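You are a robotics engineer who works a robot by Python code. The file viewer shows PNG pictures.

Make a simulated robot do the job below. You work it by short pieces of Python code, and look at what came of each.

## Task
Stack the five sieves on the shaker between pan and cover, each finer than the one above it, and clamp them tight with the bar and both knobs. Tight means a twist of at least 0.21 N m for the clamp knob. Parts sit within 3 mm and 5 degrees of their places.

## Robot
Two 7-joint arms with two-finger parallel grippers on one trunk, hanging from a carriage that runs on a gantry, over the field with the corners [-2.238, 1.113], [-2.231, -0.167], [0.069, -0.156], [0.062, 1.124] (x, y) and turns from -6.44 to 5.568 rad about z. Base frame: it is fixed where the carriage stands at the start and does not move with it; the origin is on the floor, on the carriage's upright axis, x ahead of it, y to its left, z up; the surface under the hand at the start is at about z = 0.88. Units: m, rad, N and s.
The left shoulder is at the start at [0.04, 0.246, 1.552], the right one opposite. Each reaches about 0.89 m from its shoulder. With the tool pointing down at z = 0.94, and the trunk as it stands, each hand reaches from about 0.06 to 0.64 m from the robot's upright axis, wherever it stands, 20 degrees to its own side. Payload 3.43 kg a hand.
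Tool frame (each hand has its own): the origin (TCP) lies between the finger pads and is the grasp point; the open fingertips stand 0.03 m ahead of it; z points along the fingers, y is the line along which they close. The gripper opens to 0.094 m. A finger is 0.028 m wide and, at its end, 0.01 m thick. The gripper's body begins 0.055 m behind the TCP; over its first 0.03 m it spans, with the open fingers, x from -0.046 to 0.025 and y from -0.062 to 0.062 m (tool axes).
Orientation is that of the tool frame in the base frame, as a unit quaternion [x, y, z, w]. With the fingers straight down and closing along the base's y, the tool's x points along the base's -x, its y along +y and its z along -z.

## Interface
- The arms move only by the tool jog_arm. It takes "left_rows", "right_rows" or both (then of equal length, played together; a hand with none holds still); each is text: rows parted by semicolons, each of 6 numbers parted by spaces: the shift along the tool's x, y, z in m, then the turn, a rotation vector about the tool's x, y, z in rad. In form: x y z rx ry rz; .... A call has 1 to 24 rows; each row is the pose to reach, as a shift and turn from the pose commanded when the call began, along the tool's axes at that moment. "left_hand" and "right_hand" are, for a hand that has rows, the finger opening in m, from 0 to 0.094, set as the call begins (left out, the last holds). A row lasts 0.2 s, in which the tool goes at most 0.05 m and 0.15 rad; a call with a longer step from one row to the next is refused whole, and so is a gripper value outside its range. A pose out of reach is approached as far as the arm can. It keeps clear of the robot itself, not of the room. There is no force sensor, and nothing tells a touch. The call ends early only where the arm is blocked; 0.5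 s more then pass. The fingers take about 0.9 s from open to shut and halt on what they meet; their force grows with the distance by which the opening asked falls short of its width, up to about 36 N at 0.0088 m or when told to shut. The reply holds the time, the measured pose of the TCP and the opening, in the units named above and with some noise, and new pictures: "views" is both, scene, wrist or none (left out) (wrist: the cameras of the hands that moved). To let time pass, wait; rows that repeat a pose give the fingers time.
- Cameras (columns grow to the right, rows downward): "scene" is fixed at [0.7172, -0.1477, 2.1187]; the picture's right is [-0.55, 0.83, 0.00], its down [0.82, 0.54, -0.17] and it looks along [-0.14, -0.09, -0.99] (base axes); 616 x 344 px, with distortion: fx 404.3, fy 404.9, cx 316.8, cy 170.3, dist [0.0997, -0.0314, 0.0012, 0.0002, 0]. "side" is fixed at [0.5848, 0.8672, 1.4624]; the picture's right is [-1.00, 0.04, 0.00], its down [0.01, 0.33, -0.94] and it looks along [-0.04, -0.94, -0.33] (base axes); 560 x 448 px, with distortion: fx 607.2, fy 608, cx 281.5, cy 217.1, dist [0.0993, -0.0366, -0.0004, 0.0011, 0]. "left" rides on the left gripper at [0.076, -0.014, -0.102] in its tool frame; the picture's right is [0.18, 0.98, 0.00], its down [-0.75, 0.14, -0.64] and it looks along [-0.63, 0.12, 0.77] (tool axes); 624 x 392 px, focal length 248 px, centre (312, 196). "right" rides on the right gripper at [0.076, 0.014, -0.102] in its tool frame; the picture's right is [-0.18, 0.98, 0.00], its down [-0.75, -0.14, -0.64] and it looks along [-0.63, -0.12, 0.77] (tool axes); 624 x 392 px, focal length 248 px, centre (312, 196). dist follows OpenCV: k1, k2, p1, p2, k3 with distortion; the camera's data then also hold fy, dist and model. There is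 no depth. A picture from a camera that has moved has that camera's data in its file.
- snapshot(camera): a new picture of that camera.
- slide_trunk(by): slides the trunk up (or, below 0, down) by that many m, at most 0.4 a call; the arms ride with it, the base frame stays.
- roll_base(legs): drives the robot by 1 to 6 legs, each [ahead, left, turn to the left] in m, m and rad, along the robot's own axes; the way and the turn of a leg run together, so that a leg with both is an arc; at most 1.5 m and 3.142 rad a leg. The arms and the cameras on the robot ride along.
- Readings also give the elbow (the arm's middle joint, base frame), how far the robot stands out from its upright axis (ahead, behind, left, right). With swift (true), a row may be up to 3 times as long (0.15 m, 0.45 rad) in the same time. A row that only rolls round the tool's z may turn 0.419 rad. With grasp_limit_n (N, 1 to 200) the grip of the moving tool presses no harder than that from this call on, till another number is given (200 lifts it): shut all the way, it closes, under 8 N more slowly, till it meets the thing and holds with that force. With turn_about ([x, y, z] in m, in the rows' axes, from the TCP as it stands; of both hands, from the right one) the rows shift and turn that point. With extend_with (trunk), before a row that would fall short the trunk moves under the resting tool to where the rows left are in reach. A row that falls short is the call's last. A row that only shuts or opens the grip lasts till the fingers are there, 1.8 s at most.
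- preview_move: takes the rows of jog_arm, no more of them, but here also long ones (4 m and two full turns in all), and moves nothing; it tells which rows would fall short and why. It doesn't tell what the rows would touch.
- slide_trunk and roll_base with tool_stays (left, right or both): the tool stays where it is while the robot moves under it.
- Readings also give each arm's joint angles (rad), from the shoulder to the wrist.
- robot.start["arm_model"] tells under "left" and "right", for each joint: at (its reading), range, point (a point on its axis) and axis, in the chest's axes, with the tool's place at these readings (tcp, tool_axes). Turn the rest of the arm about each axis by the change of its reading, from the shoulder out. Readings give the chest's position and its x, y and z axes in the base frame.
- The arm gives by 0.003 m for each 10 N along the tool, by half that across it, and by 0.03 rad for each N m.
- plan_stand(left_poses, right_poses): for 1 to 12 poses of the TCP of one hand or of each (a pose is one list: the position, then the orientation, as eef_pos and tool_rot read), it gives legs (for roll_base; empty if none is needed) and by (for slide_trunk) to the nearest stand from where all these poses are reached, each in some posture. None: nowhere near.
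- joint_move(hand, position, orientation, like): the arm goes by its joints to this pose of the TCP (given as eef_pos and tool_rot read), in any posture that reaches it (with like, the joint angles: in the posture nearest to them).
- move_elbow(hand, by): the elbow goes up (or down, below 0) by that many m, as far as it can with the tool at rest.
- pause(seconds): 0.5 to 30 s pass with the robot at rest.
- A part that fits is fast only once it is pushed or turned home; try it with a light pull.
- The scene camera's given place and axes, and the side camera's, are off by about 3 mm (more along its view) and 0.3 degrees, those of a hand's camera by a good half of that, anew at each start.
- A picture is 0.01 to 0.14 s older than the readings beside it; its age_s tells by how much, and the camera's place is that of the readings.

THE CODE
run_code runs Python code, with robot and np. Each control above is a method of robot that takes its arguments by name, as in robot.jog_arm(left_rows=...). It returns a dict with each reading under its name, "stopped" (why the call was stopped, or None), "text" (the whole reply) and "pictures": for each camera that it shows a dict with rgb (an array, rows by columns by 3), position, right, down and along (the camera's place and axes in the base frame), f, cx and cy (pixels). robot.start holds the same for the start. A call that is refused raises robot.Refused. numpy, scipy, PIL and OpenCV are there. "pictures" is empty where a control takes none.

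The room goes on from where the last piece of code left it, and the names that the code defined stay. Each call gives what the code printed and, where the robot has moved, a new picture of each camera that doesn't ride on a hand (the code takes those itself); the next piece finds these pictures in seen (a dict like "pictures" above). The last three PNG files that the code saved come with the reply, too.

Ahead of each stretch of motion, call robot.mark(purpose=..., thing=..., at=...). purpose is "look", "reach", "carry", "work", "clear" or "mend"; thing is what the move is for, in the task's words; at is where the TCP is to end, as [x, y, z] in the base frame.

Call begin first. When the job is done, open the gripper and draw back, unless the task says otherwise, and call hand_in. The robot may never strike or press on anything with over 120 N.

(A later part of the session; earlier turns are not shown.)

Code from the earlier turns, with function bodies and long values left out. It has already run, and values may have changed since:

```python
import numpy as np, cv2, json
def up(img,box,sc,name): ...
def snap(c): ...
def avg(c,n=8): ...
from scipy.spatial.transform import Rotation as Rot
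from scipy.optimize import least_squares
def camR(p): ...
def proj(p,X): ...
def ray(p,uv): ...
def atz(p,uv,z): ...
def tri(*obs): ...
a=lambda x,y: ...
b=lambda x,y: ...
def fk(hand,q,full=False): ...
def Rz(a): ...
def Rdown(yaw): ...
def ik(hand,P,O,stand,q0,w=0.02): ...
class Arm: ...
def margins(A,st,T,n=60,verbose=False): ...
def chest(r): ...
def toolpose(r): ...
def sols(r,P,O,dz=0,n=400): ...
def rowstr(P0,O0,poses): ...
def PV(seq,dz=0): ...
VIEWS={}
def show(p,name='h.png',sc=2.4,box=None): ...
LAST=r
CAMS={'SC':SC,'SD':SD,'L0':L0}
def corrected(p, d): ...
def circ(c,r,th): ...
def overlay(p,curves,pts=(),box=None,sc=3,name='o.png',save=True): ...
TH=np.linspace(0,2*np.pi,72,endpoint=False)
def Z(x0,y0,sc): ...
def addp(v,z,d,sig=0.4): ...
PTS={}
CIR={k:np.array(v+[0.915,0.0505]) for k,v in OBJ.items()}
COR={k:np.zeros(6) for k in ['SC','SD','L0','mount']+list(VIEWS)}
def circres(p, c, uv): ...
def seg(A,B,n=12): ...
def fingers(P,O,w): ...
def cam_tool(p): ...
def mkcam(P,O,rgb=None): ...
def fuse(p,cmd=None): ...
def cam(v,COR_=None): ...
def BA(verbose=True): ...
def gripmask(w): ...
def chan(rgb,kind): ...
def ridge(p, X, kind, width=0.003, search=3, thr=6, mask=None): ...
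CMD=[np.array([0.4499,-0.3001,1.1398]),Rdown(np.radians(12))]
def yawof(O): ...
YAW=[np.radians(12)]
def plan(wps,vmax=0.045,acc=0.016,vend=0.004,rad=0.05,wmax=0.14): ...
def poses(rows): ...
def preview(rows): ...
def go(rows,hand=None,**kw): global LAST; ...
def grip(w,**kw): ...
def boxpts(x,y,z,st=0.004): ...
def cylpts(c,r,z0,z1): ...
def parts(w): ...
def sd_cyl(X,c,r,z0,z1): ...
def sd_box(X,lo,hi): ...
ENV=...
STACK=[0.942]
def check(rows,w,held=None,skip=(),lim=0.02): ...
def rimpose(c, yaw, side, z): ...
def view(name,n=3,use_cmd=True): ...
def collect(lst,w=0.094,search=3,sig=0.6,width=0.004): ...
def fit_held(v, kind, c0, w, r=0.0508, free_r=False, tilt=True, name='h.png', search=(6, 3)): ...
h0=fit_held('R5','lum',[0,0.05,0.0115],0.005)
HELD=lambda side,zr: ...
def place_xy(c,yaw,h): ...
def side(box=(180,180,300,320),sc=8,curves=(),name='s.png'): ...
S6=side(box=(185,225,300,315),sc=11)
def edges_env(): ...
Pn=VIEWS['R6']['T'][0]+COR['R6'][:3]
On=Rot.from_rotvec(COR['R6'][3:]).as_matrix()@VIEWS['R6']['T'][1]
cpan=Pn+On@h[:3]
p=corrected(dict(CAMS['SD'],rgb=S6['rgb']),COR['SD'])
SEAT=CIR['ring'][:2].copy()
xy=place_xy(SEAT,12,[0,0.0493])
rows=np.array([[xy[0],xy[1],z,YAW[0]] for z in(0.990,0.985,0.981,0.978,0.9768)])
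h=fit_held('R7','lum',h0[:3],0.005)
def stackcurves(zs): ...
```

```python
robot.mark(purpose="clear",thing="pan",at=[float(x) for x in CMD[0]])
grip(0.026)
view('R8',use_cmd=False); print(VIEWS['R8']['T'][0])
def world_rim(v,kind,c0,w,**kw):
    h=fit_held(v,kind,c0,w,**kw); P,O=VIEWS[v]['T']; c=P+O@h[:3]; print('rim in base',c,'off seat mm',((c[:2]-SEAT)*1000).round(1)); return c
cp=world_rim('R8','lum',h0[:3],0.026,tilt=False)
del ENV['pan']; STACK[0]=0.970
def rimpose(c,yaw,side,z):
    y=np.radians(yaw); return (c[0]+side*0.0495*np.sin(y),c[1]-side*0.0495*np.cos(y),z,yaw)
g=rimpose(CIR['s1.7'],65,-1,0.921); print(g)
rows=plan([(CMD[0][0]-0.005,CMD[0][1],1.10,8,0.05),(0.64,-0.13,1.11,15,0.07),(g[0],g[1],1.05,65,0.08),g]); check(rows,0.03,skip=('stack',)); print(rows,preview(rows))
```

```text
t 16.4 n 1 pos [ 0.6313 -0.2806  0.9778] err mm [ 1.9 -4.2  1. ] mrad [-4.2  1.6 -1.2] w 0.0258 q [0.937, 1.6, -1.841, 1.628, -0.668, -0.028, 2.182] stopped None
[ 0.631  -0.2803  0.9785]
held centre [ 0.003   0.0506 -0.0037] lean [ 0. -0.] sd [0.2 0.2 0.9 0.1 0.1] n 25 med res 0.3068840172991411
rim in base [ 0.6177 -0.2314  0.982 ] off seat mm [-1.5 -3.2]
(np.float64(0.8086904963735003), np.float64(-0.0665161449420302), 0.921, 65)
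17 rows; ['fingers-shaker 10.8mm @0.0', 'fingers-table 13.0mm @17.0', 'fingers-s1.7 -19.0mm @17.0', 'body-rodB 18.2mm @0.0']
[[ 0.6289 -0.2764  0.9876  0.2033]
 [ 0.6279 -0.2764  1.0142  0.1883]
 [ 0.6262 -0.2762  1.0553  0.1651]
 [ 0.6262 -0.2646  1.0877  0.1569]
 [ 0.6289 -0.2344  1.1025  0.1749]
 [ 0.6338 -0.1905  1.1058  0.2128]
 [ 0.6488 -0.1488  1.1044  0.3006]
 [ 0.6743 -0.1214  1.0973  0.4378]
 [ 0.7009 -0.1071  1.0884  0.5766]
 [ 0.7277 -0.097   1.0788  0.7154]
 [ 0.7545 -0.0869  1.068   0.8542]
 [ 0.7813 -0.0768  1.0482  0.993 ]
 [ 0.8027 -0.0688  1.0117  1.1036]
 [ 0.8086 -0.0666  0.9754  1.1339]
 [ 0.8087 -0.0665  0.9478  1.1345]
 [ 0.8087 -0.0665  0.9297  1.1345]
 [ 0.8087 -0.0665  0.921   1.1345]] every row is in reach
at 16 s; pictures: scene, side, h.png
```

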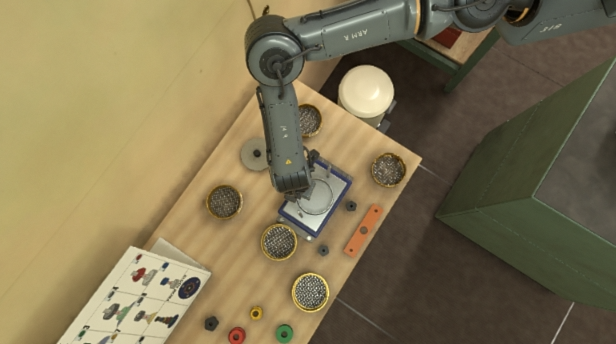

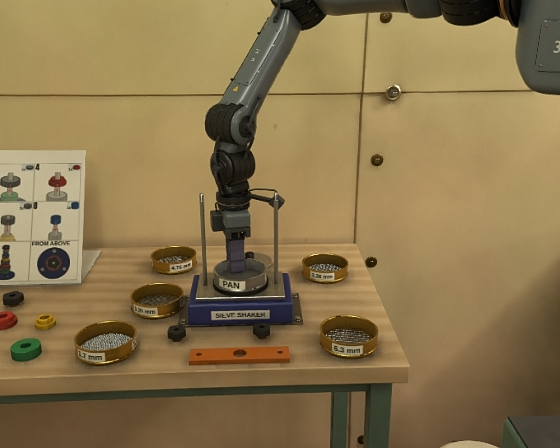

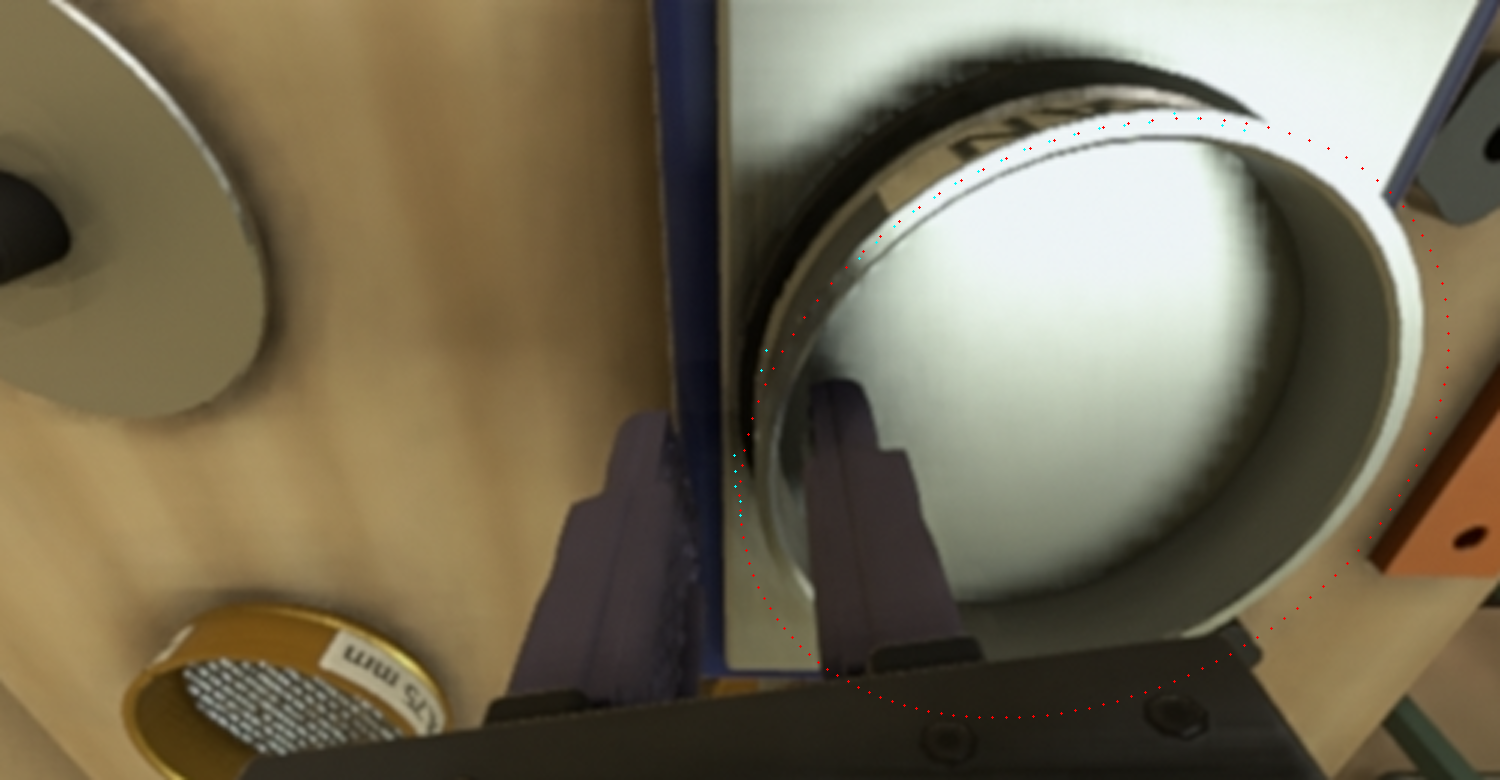

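```python
cp=world_rim('R8','lum',[0.0,0.054,0.0085],0.026,tilt=False)
P,O=VIEWS['R8']['T']
_=overlay(cam('R8'),[circ(cp,0.0508,TH),circ(cp-[0,0,0.018],0.0493,TH),circ(cp-[0,0,0.022],0.0493,TH),circ(cp-[0,0,0.026],0.0493,TH)],box=(290,10,560,240),sc=5,name='a.png')
_=overlay(cam('R4'),[circ(CIR['s2.36'][:3]-[0,0,d],0.0493,TH) for d in(0,0.018,0.022,0.026)],box=(0,30,240,240),sc=5,name='b.png')
```

```text
held centre [0.0007 0.0537 0.0074] lean [-0. -0.] sd [0.1 0.2 0.2 0.1 0.1] n 61 med res 0.10589309216990611
rim in base [ 0.6193 -0.2279  0.9709] off seat mm [0.2 0.3]
at 16 s; pictures: h.png, a.png, b.png
```

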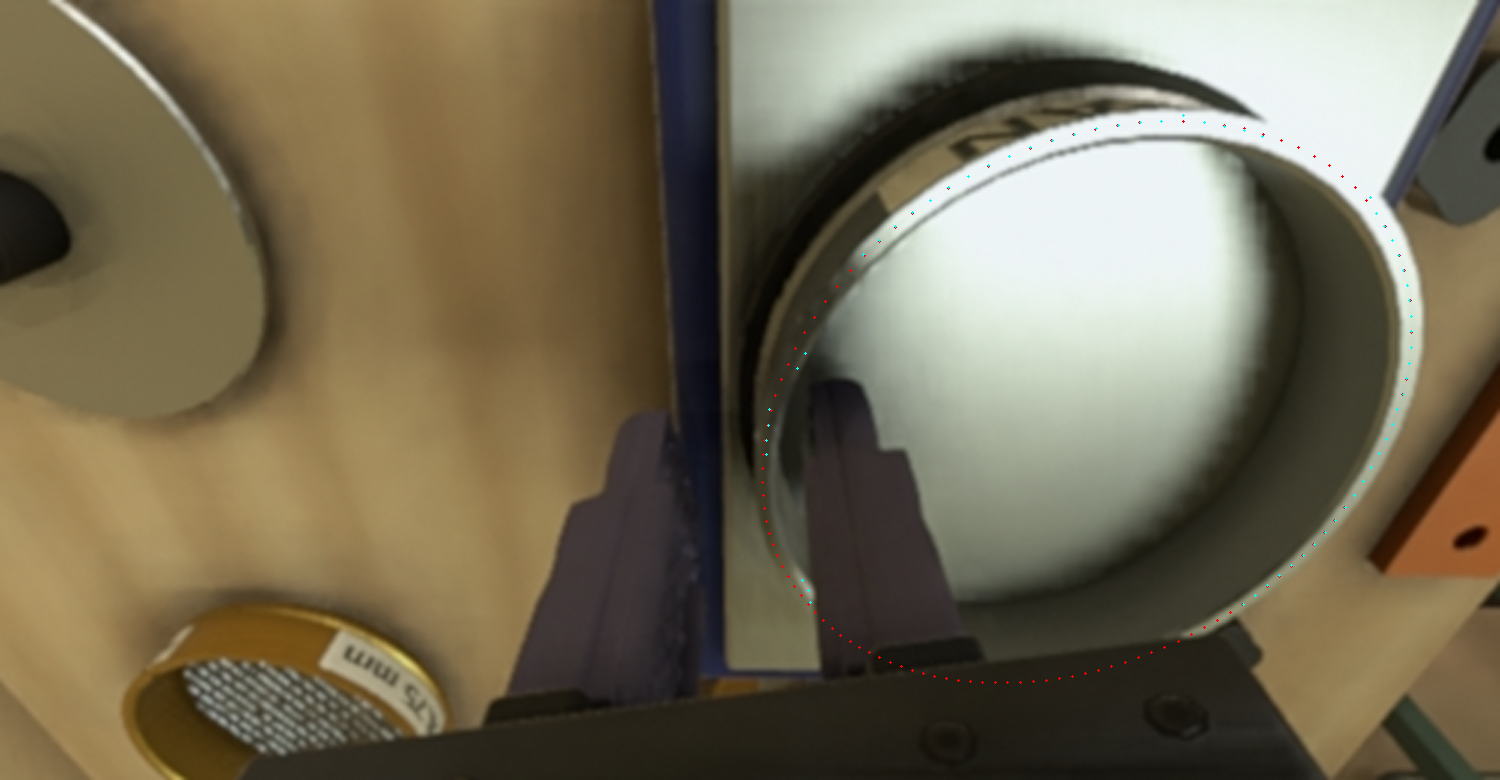

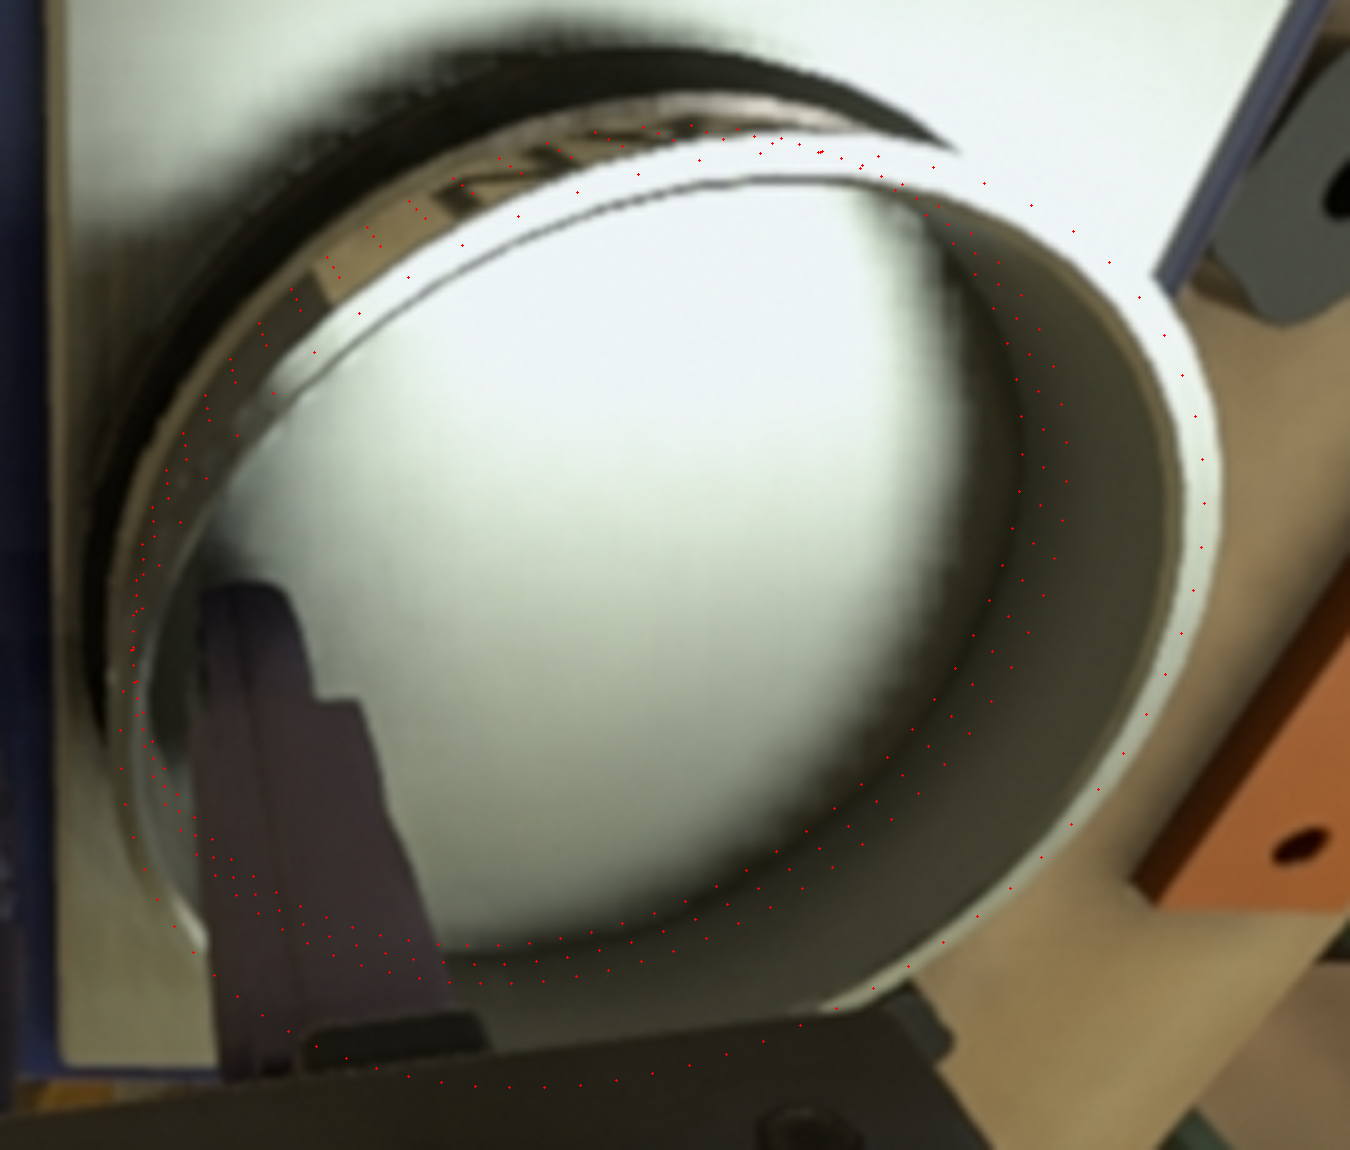

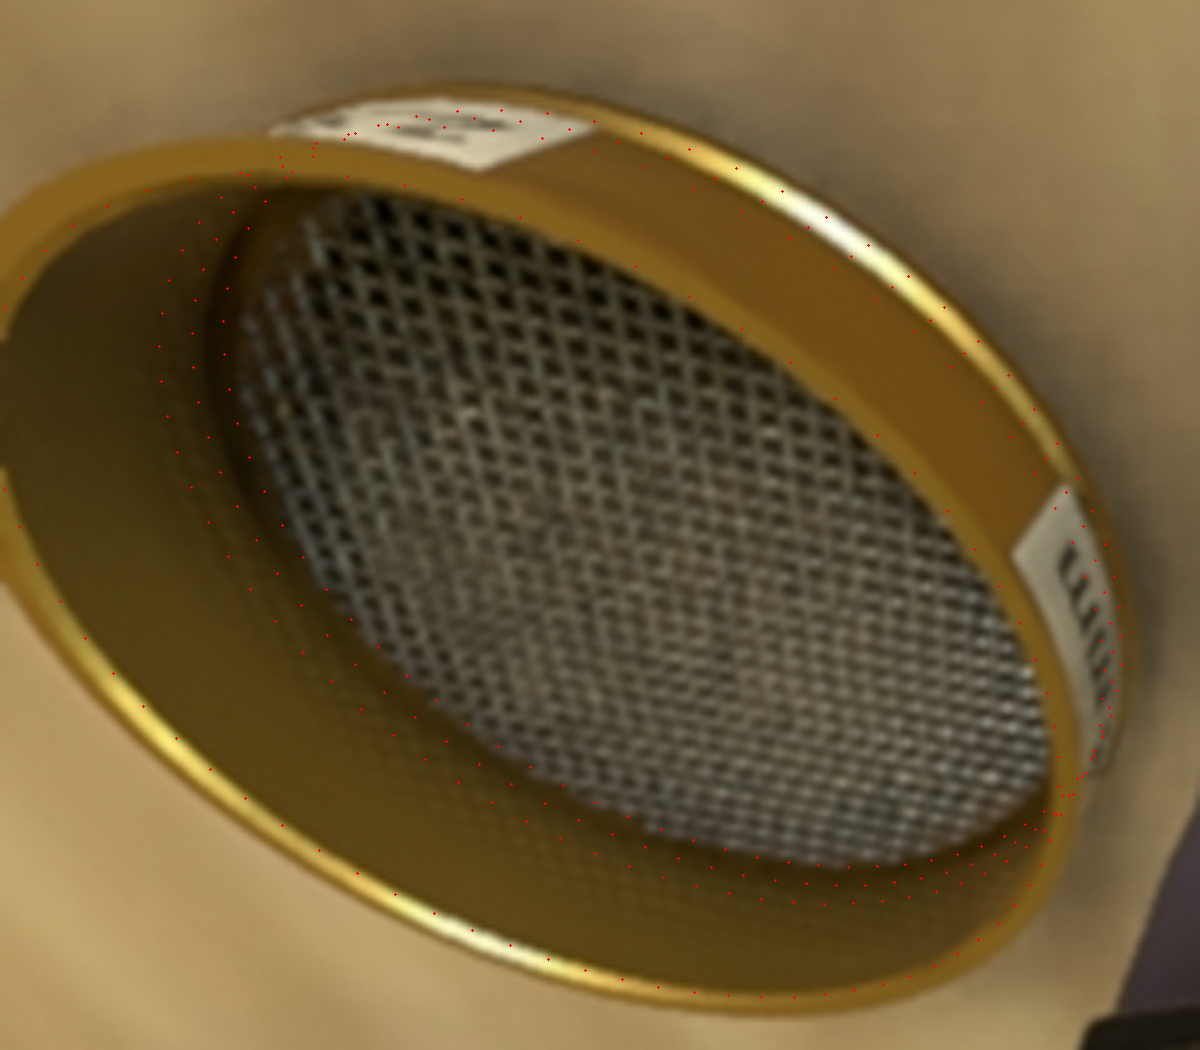

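```python
g=rimpose(CIR['s1.7'],65,-1,0.9245)
rows=plan([(CMD[0][0]-0.003,CMD[0][1],1.10,10,0.045),(0.64,-0.13,1.11,15,0.07),(g[0],g[1],1.05,65,0.08),g]); check(rows,0.026,skip=('stack',))
robot.mark(purpose="reach",thing="1.7 mm sieve",at=[float(x) for x in g[:3]])
go(rows)
view('R9',use_cmd=False); print(VIEWS['R9']['T'][0])
c=world_rim('R9','brass',[0,-0.0495,0.016],0.026,tilt=False,search=(9,5,3))
```

```text
17 rows; ['fingers-shaker 10.8mm @0.0', 'fingers-table 16.5mm @17.0', 'fingers-s1.7 -15.5mm @17.0', 'body-rodB 18.2mm @0.0']
t 20.3 n 17 pos [ 0.8102 -0.0638  0.9237] err mm [ 1.5  2.7 -0.8] mrad [ 1.7  1.1 -1.2] w 0.0262 q [1.045, 0.571, -2.231, 0.23, -0.728, 0.679, 1.381] stopped None
[ 0.8089 -0.0638  0.9237]
held centre [ 0.0025 -0.0503  0.0156] lean [-0.  0.] sd [0.1 0.1 0.2 0.1 0.1] n 81 med res 0.488965351773659
rim in base [ 0.8534 -0.0873  0.9081] off seat mm [234.3 140.9]
at 20 s; pictures: scene, side, h.png
```

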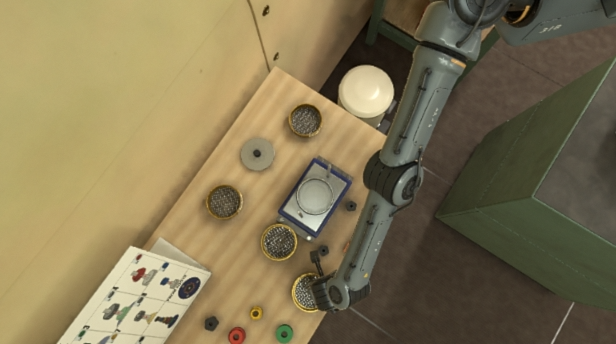

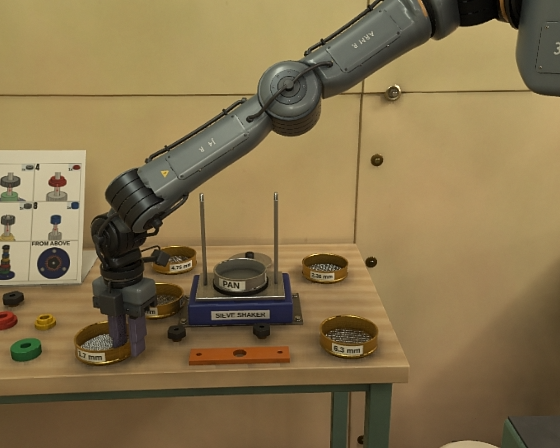

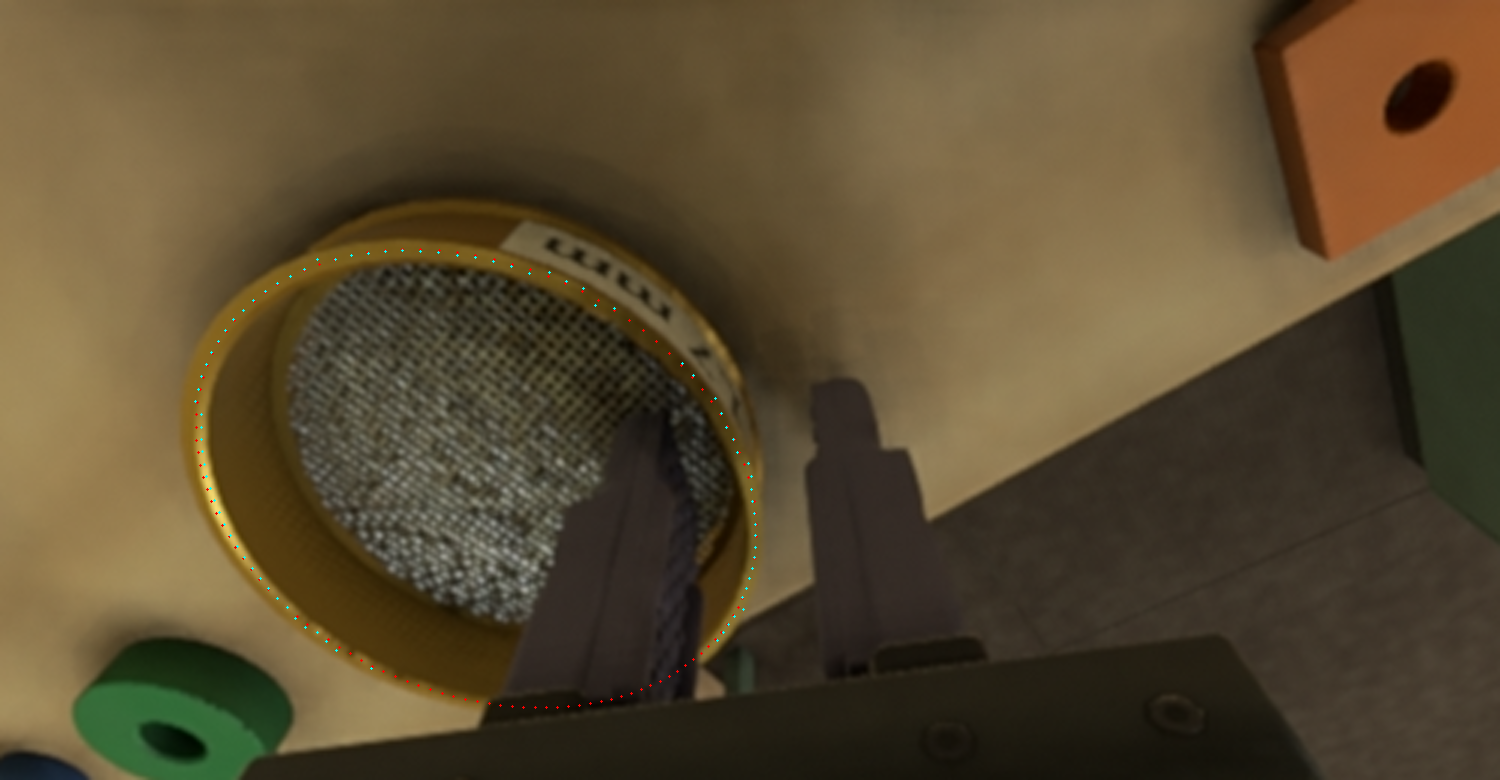

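```python
def sync(v): CMD[0]=VIEWS[v]['T'][0].copy()
sync('R9')
robot.mark(purpose="reach",thing="1.7 mm sieve",at=[float(x) for x in CMD[0]])
grip(0.0)
view('R10',use_cmd=False)
h=fit_held('R10','brass',[0.001,-0.0495,0.0156],0.005,search=(7,4,3))
xy=place_xy(SEAT,0,h); print(xy)
rows=plan([(CMD[0][0],CMD[0][1],1.03,62,0.06),(0.625,-0.055,1.038,5,0.07),(xy[0],xy[1],1.034,0,0.01),(xy[0],xy[1],1.026,0)],vmax=0.042,acc=0.014); check(rows,0.005,HELD(-1,h[2]),skip=('s1.7',)); print(rows,preview(rows))
```

```text
t 21.2 n 1 pos [ 0.808  -0.0634  0.9229] err mm [-0.9  0.4 -0.8] mrad [ 1.7  1.1 -1.2] w 0.0043 q [1.045, 0.572, -2.217, 0.232, -0.737, 0.67, 1.368] stopped None
held centre [ 0.0031 -0.0395 -0.0006] lean [-0.1113  0.0287] sd [ 0.4  1.3  2.2 16.3  6.9] n 54 med res 0.2613990393823057
[ 0.6222 -0.1886]
16 rows; ['fingers-table 15.7mm @0.0', 'held-rodA 16.7mm @15.0', 'held-rodB 9.3mm @14.1', 'held-table 15.3mm @0.0']
[[ 0.8089 -0.0638  0.9329  1.1299]
 [ 0.8089 -0.0638  0.9548  1.1192]
 [ 0.8072 -0.0637  0.9888  1.0929]
 [ 0.7937 -0.0631  1.0159  1.0071]
 [ 0.7724 -0.062   1.0287  0.8859]
 [ 0.748  -0.0609  1.0326  0.7528]
 [ 0.7234 -0.0597  1.0337  0.6197]
 [ 0.6988 -0.0585  1.0348  0.4866]
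 [ 0.6744 -0.0591  1.0358  0.3535]
 [ 0.6507 -0.0665  1.0366  0.2208]
 [ 0.6326 -0.0844  1.0368  0.1125]
 [ 0.6238 -0.1179  1.0361  0.0467]
 [ 0.6231 -0.1482  1.0352  0.0264]
 [ 0.6226 -0.171   1.0345  0.0115]
 [ 0.6223 -0.1859  1.0326  0.0018]
 [ 0.6222 -0.1886  1.026   0.    ]] every row is in reach
at 21 s; pictures: scene, side, h.png
```

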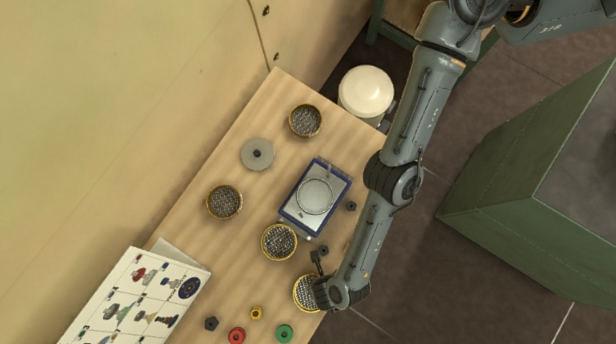

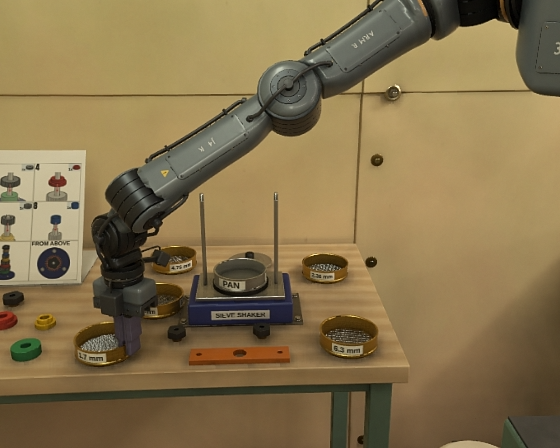

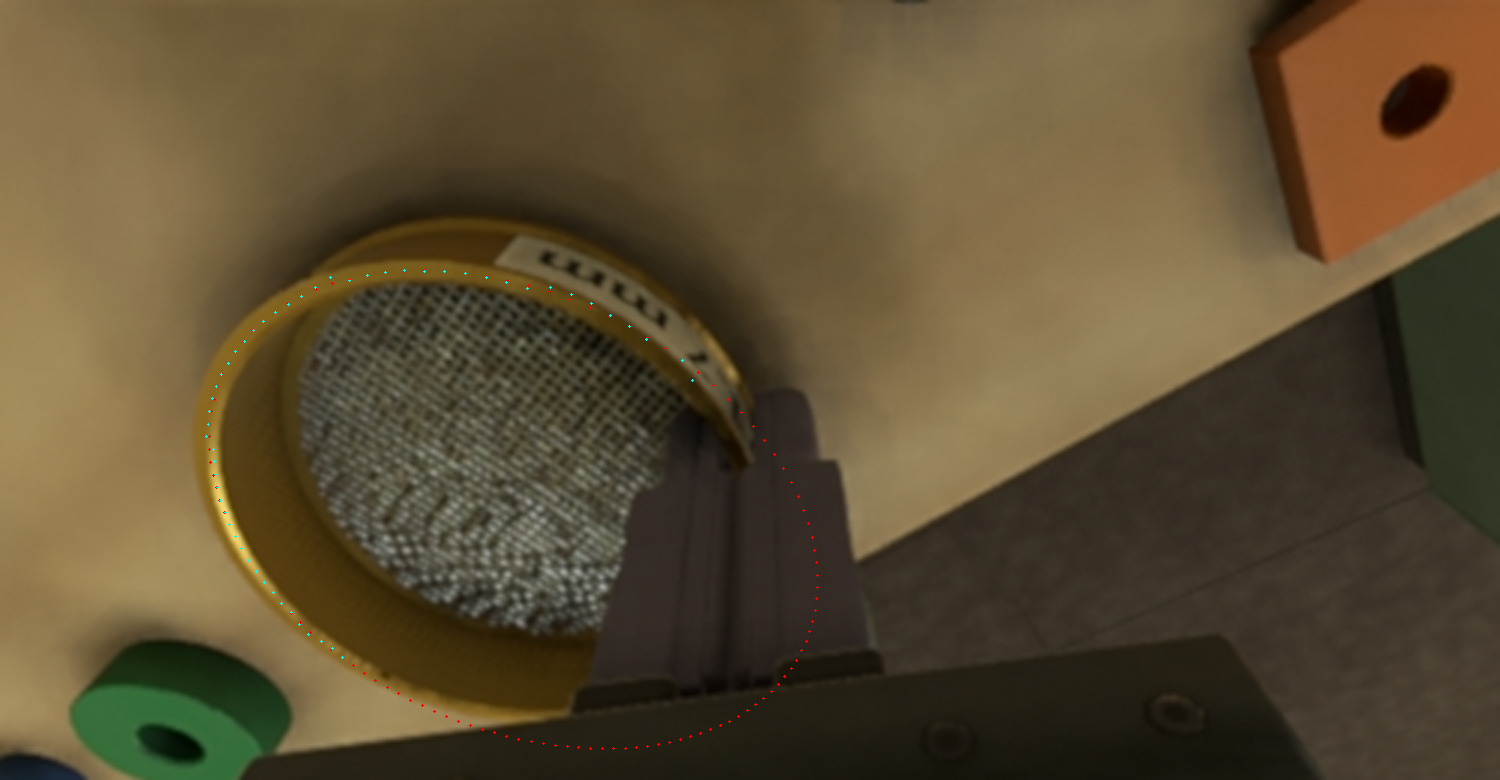

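```python
def fit_held(v,kind,c0,w,r=0.0508,tilt=True,name='h.png',search=(8,5,3),pinch=False):
    p=dict(cam('tool')); p['rgb']=VIEWS[v]['rgb']; m=gripmask(w); x=np.r_[c0,0,0.]
    th=np.linspace(0,2*np.pi,120,endpoint=False)
    def curve(x,th): return circ([0,0,0],r,th)@Rot.from_rotvec([x[3],x[4],0]).as_matrix().T+x[:3]
    for it,se in enumerate(search):
        uv,wd=ridge(p,curve(x,th),kind,width=0.003,mask=m,thr=2.5,search=se); last=it==len(search)-1
        def f(x):
            Rm=Rot.from_rotvec([x[3],x[4],0]).as_matrix(); q=dict(p); q['position']=Rm.T@(p['position']-x[:3])
            for k in('right','down','along'): q[k]=Rm.T@p[k]
            e=circres(q,[0,0,0,r],uv)/0.5; e=np.sign(e)*np.sqrt(np.log1p(e*e/(1 if last else 9))*(1 if last else 9))
            return np.r_[e,x[3:]/(0.01 if tilt and last else 1e-4),(x[2]-c0[2])/0.002,(abs(x[1])-0.0494)/(0.0005 if pinch else 1)]
        s=least_squares(f,x,x_scale=1e-3); x=s.x
    sd=np.sqrt(np.diag(np.linalg.inv(s.jac.T@s.jac)))
    print('held centre',x[:3],'lean',x[3:],'sd',(sd*1000).round(1),'n',len(uv),'med res',(np.median(np.abs(f(x)))*0.5).round(2))
    overlay(p,[curve(x,th)],uv,box=(60,0,560,260),sc=3,name=name); return x
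h=fit_held('R10','brass',[0.0,-0.0495,0.0150],0.005,pinch=True)
```

```text
held centre [-0.0002 -0.0494  0.0143] lean [-0.014   0.0018] sd [0.1 0.4 0.6 6.8 6.3] n 56 med res 0.41
at 21 s; pictures: h.png
```

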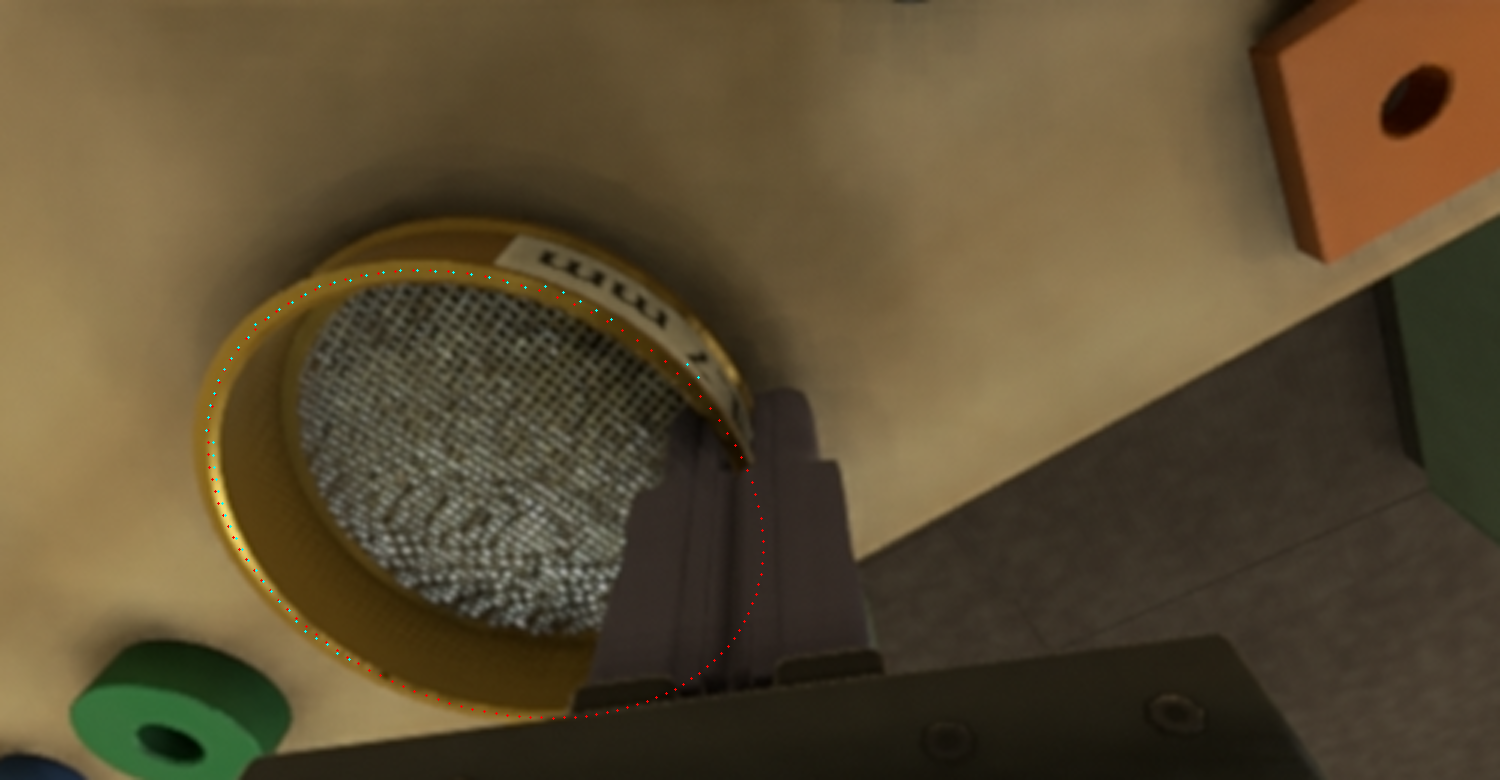

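```python
xy=place_xy(SEAT,0,[0,-0.0494]); print(xy)
rows=plan([(CMD[0][0],CMD[0][1],1.03,62,0.06),(0.622,-0.05,1.038,3,0.07),(xy[0],xy[1]+0.001,1.033,0,0.01),(xy[0],xy[1]+0.001,1.025,0)],vmax=0.042,acc=0.014); check(rows,0.005,HELD(-1,h[2]),skip=('s1.7',))
robot.mark(purpose="carry",thing="1.7 mm sieve",at=[float(xy[0]),float(xy[1]),1.011])
go(rows); del ENV['s1.7']
view('R11',use_cmd=False); print(VIEWS['R11']['T'][0])
c=world_rim('R11','brass',h[:3],0.005,pinch=True)
S=side(box=(195,225,290,300),sc=13,curves=stackcurves([0.970]))
```

```text
[ 0.6191 -0.1788]
16 rows; ['fingers-table 15.7mm @0.0', 'held-rodA 13.1mm @16.0', 'held-rodB 13.0mm @15.7', 'held-table 0.4mm @0.0', 'held-stack 9.7mm @16.0']
t 24.8 n 16 pos [ 0.6202 -0.1785  1.025 ] err mm [ 1.1 -0.7  0. ] mrad [ 4. -2.  4.] w 0.0043 q [0.986, 1.555, -1.642, 1.815, -0.927, -0.157, 2.581] stopped None
[ 0.6196 -0.1781  1.0254]
held centre [-0.0003 -0.0495  0.0147] lean [-0.0094 -0.0058] sd [0.1 0.4 0.6 6.7 4.7] n 49 med res 0.21
rim in base [ 0.6201 -0.2275  1.0105] off seat mm [1.  0.6]
at 25 s; pictures: scene, side, h.png, s.png
```

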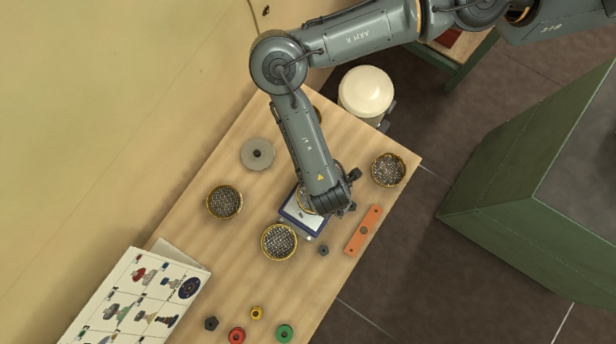

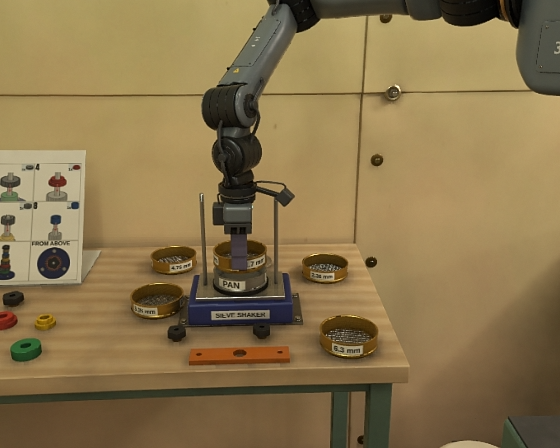

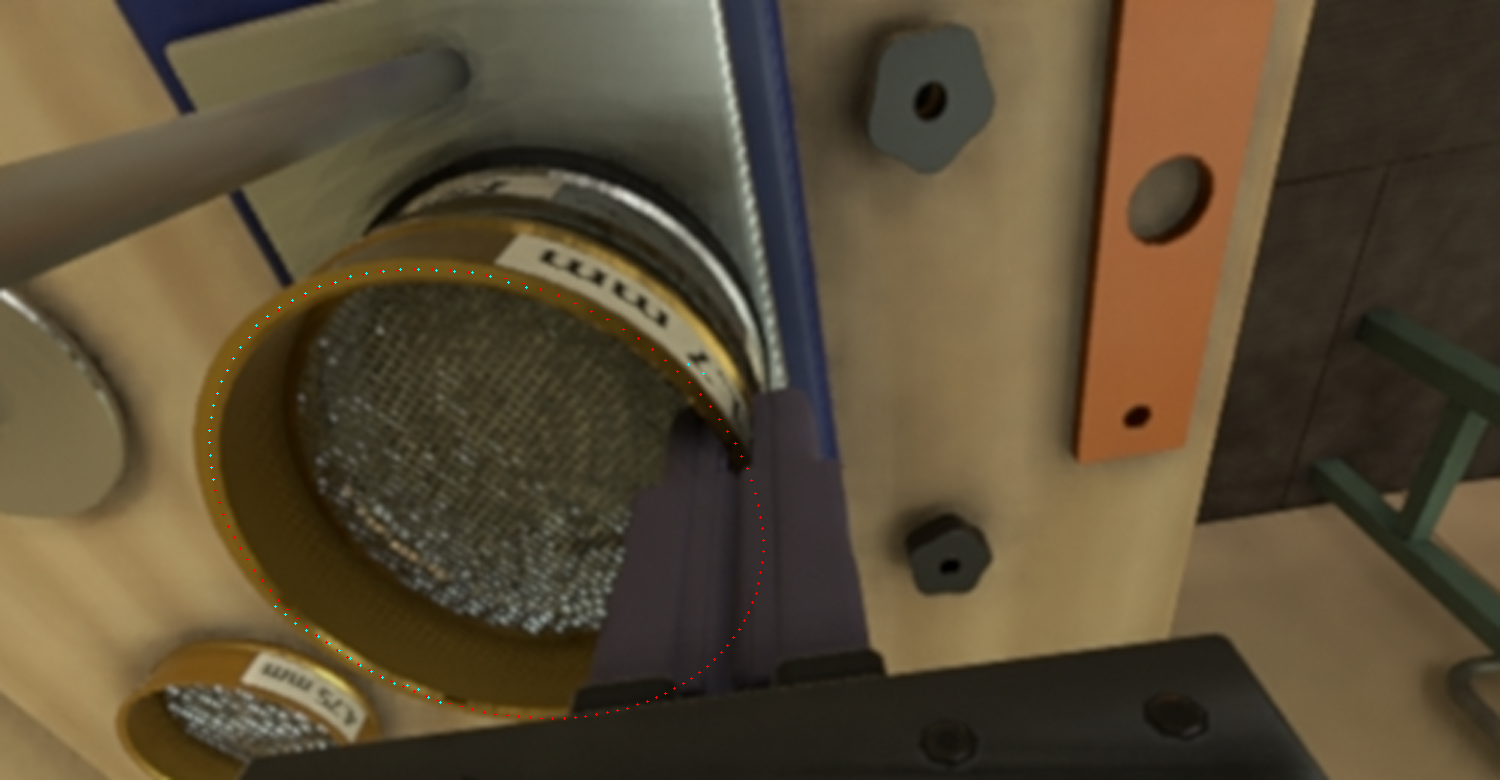

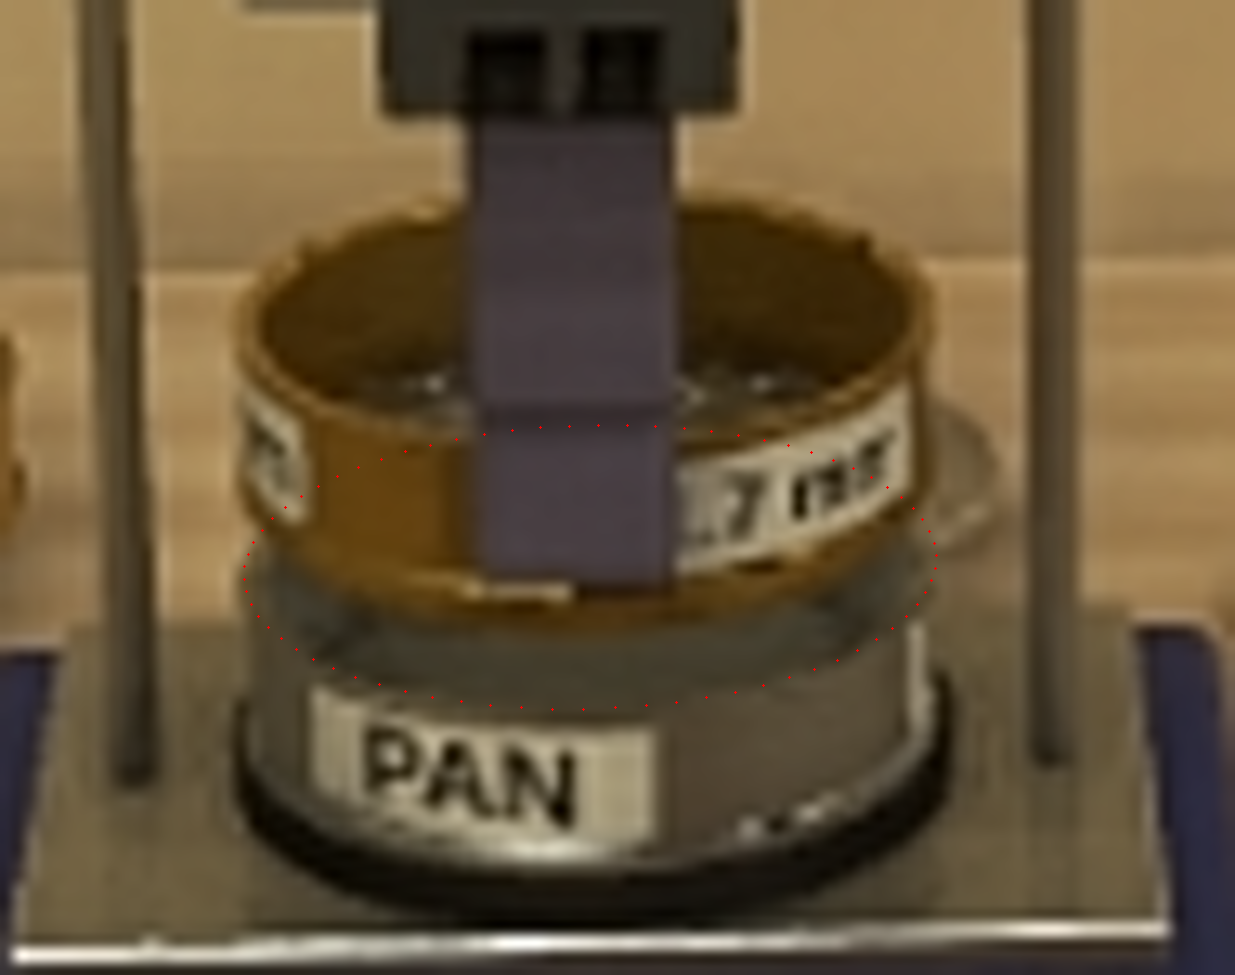

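```python
z3=Z(60,0,3)
addp('R11',z3,dict(knob1=(930,101),knob2=(950,566),barC=(1170,199,.8),barH2=(1137,417),plate_c3=(166,46,.8)),0.5)
addp('R9',z3,dict(barH2=(1420,96)),0.8)
BA(verbose=False)
for k in('mount','R9','R11'): print(k,(COR[k]*1000).round(1))
for k in('rodA_top','rodB_top','barH1','barH2','knob1','knob2'): print(k,PTS[k])
SEAT=CIR['ring'][:2].copy(); print(SEAT)
def truepose(v): return VIEWS[v]['T'][0]+COR[v][:3],Rot.from_rotvec(COR[v][3:]).as_matrix()@VIEWS[v]['T'][1]
def lower(v,h,zrim,thing):
    P,O=truepose(v); c=P+O@h[:3]; d=np.r_[SEAT-c[:2],zrim-c[2]]; print('move mm',(d*1000).round(1))
    f=[0.25,0.55,0.8,0.94,1.0]
    rows=np.array([[CMD[0][0]+d[0],CMD[0][1]+d[1],CMD[0][2]+d[2]*t,YAW[0]] for t in f])
    robot.mark(purpose="carry",thing=thing,at=[float(x) for x in P+d]); go(rows)
h=fit_held('R11','brass',h[:3],0.005,pinch=True)
lower('R11',h,0.9953,'1.7 mm sieve')
view('R12',use_cmd=False); print(VIEWS['R12']['T'][0])
c=world_rim('R12','brass',h[:3],0.005,pinch=True)
S=side(box=(195,225,290,300),sc=13,curves=stackcurves([0.996]))
```

```text
mount [ 1.3  0.7  1.5 -1.7 -0.8  0.4]
R9 [-0.2 -0.1  0.  -0.   0.1  0.1]
R11 [-0.3  0.3  0.   0.3  0.3 -0.2]
rodA_top [ 0.5493 -0.2283  1.1237]
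rodB_top [ 0.6895 -0.2281  1.1236]
barH1 [ 0.5483 -0.0537  0.8872]
barH2 [ 0.6889 -0.0526  0.8872]
knob1 [ 0.5795 -0.1229  0.8981]
knob2 [ 0.7348 -0.1211  0.8981]
[ 0.6194 -0.2283]
held centre [-0.0002 -0.0495  0.0146] lean [-0.0102 -0.0063] sd [0.1 0.4 0.6 6.6 4.7] n 49 med res 0.24
move mm [ -0.3  -1.  -15.4]
t 25.9 n 5 pos [ 0.6194 -0.1792  1.01  ] err mm [ 0.5 -0.4  0.4] mrad [ 0. -4.  6.] w 0.0043 q [0.96, 1.529, -1.658, 1.784, -0.888, -0.161, 2.573] stopped None
[ 0.6192 -0.1796  1.0105]
held centre [-0.0002 -0.0499  0.015 ] lean [-0.0116  0.0015] sd [0.1 0.4 0.6 6.1 4.5] n 46 med res 0.14
rim in base [ 0.6197 -0.2294  0.9955] off seat mm [ 0.3 -1.1]
at 26 s; pictures: scene, side, h.png, s.png
```

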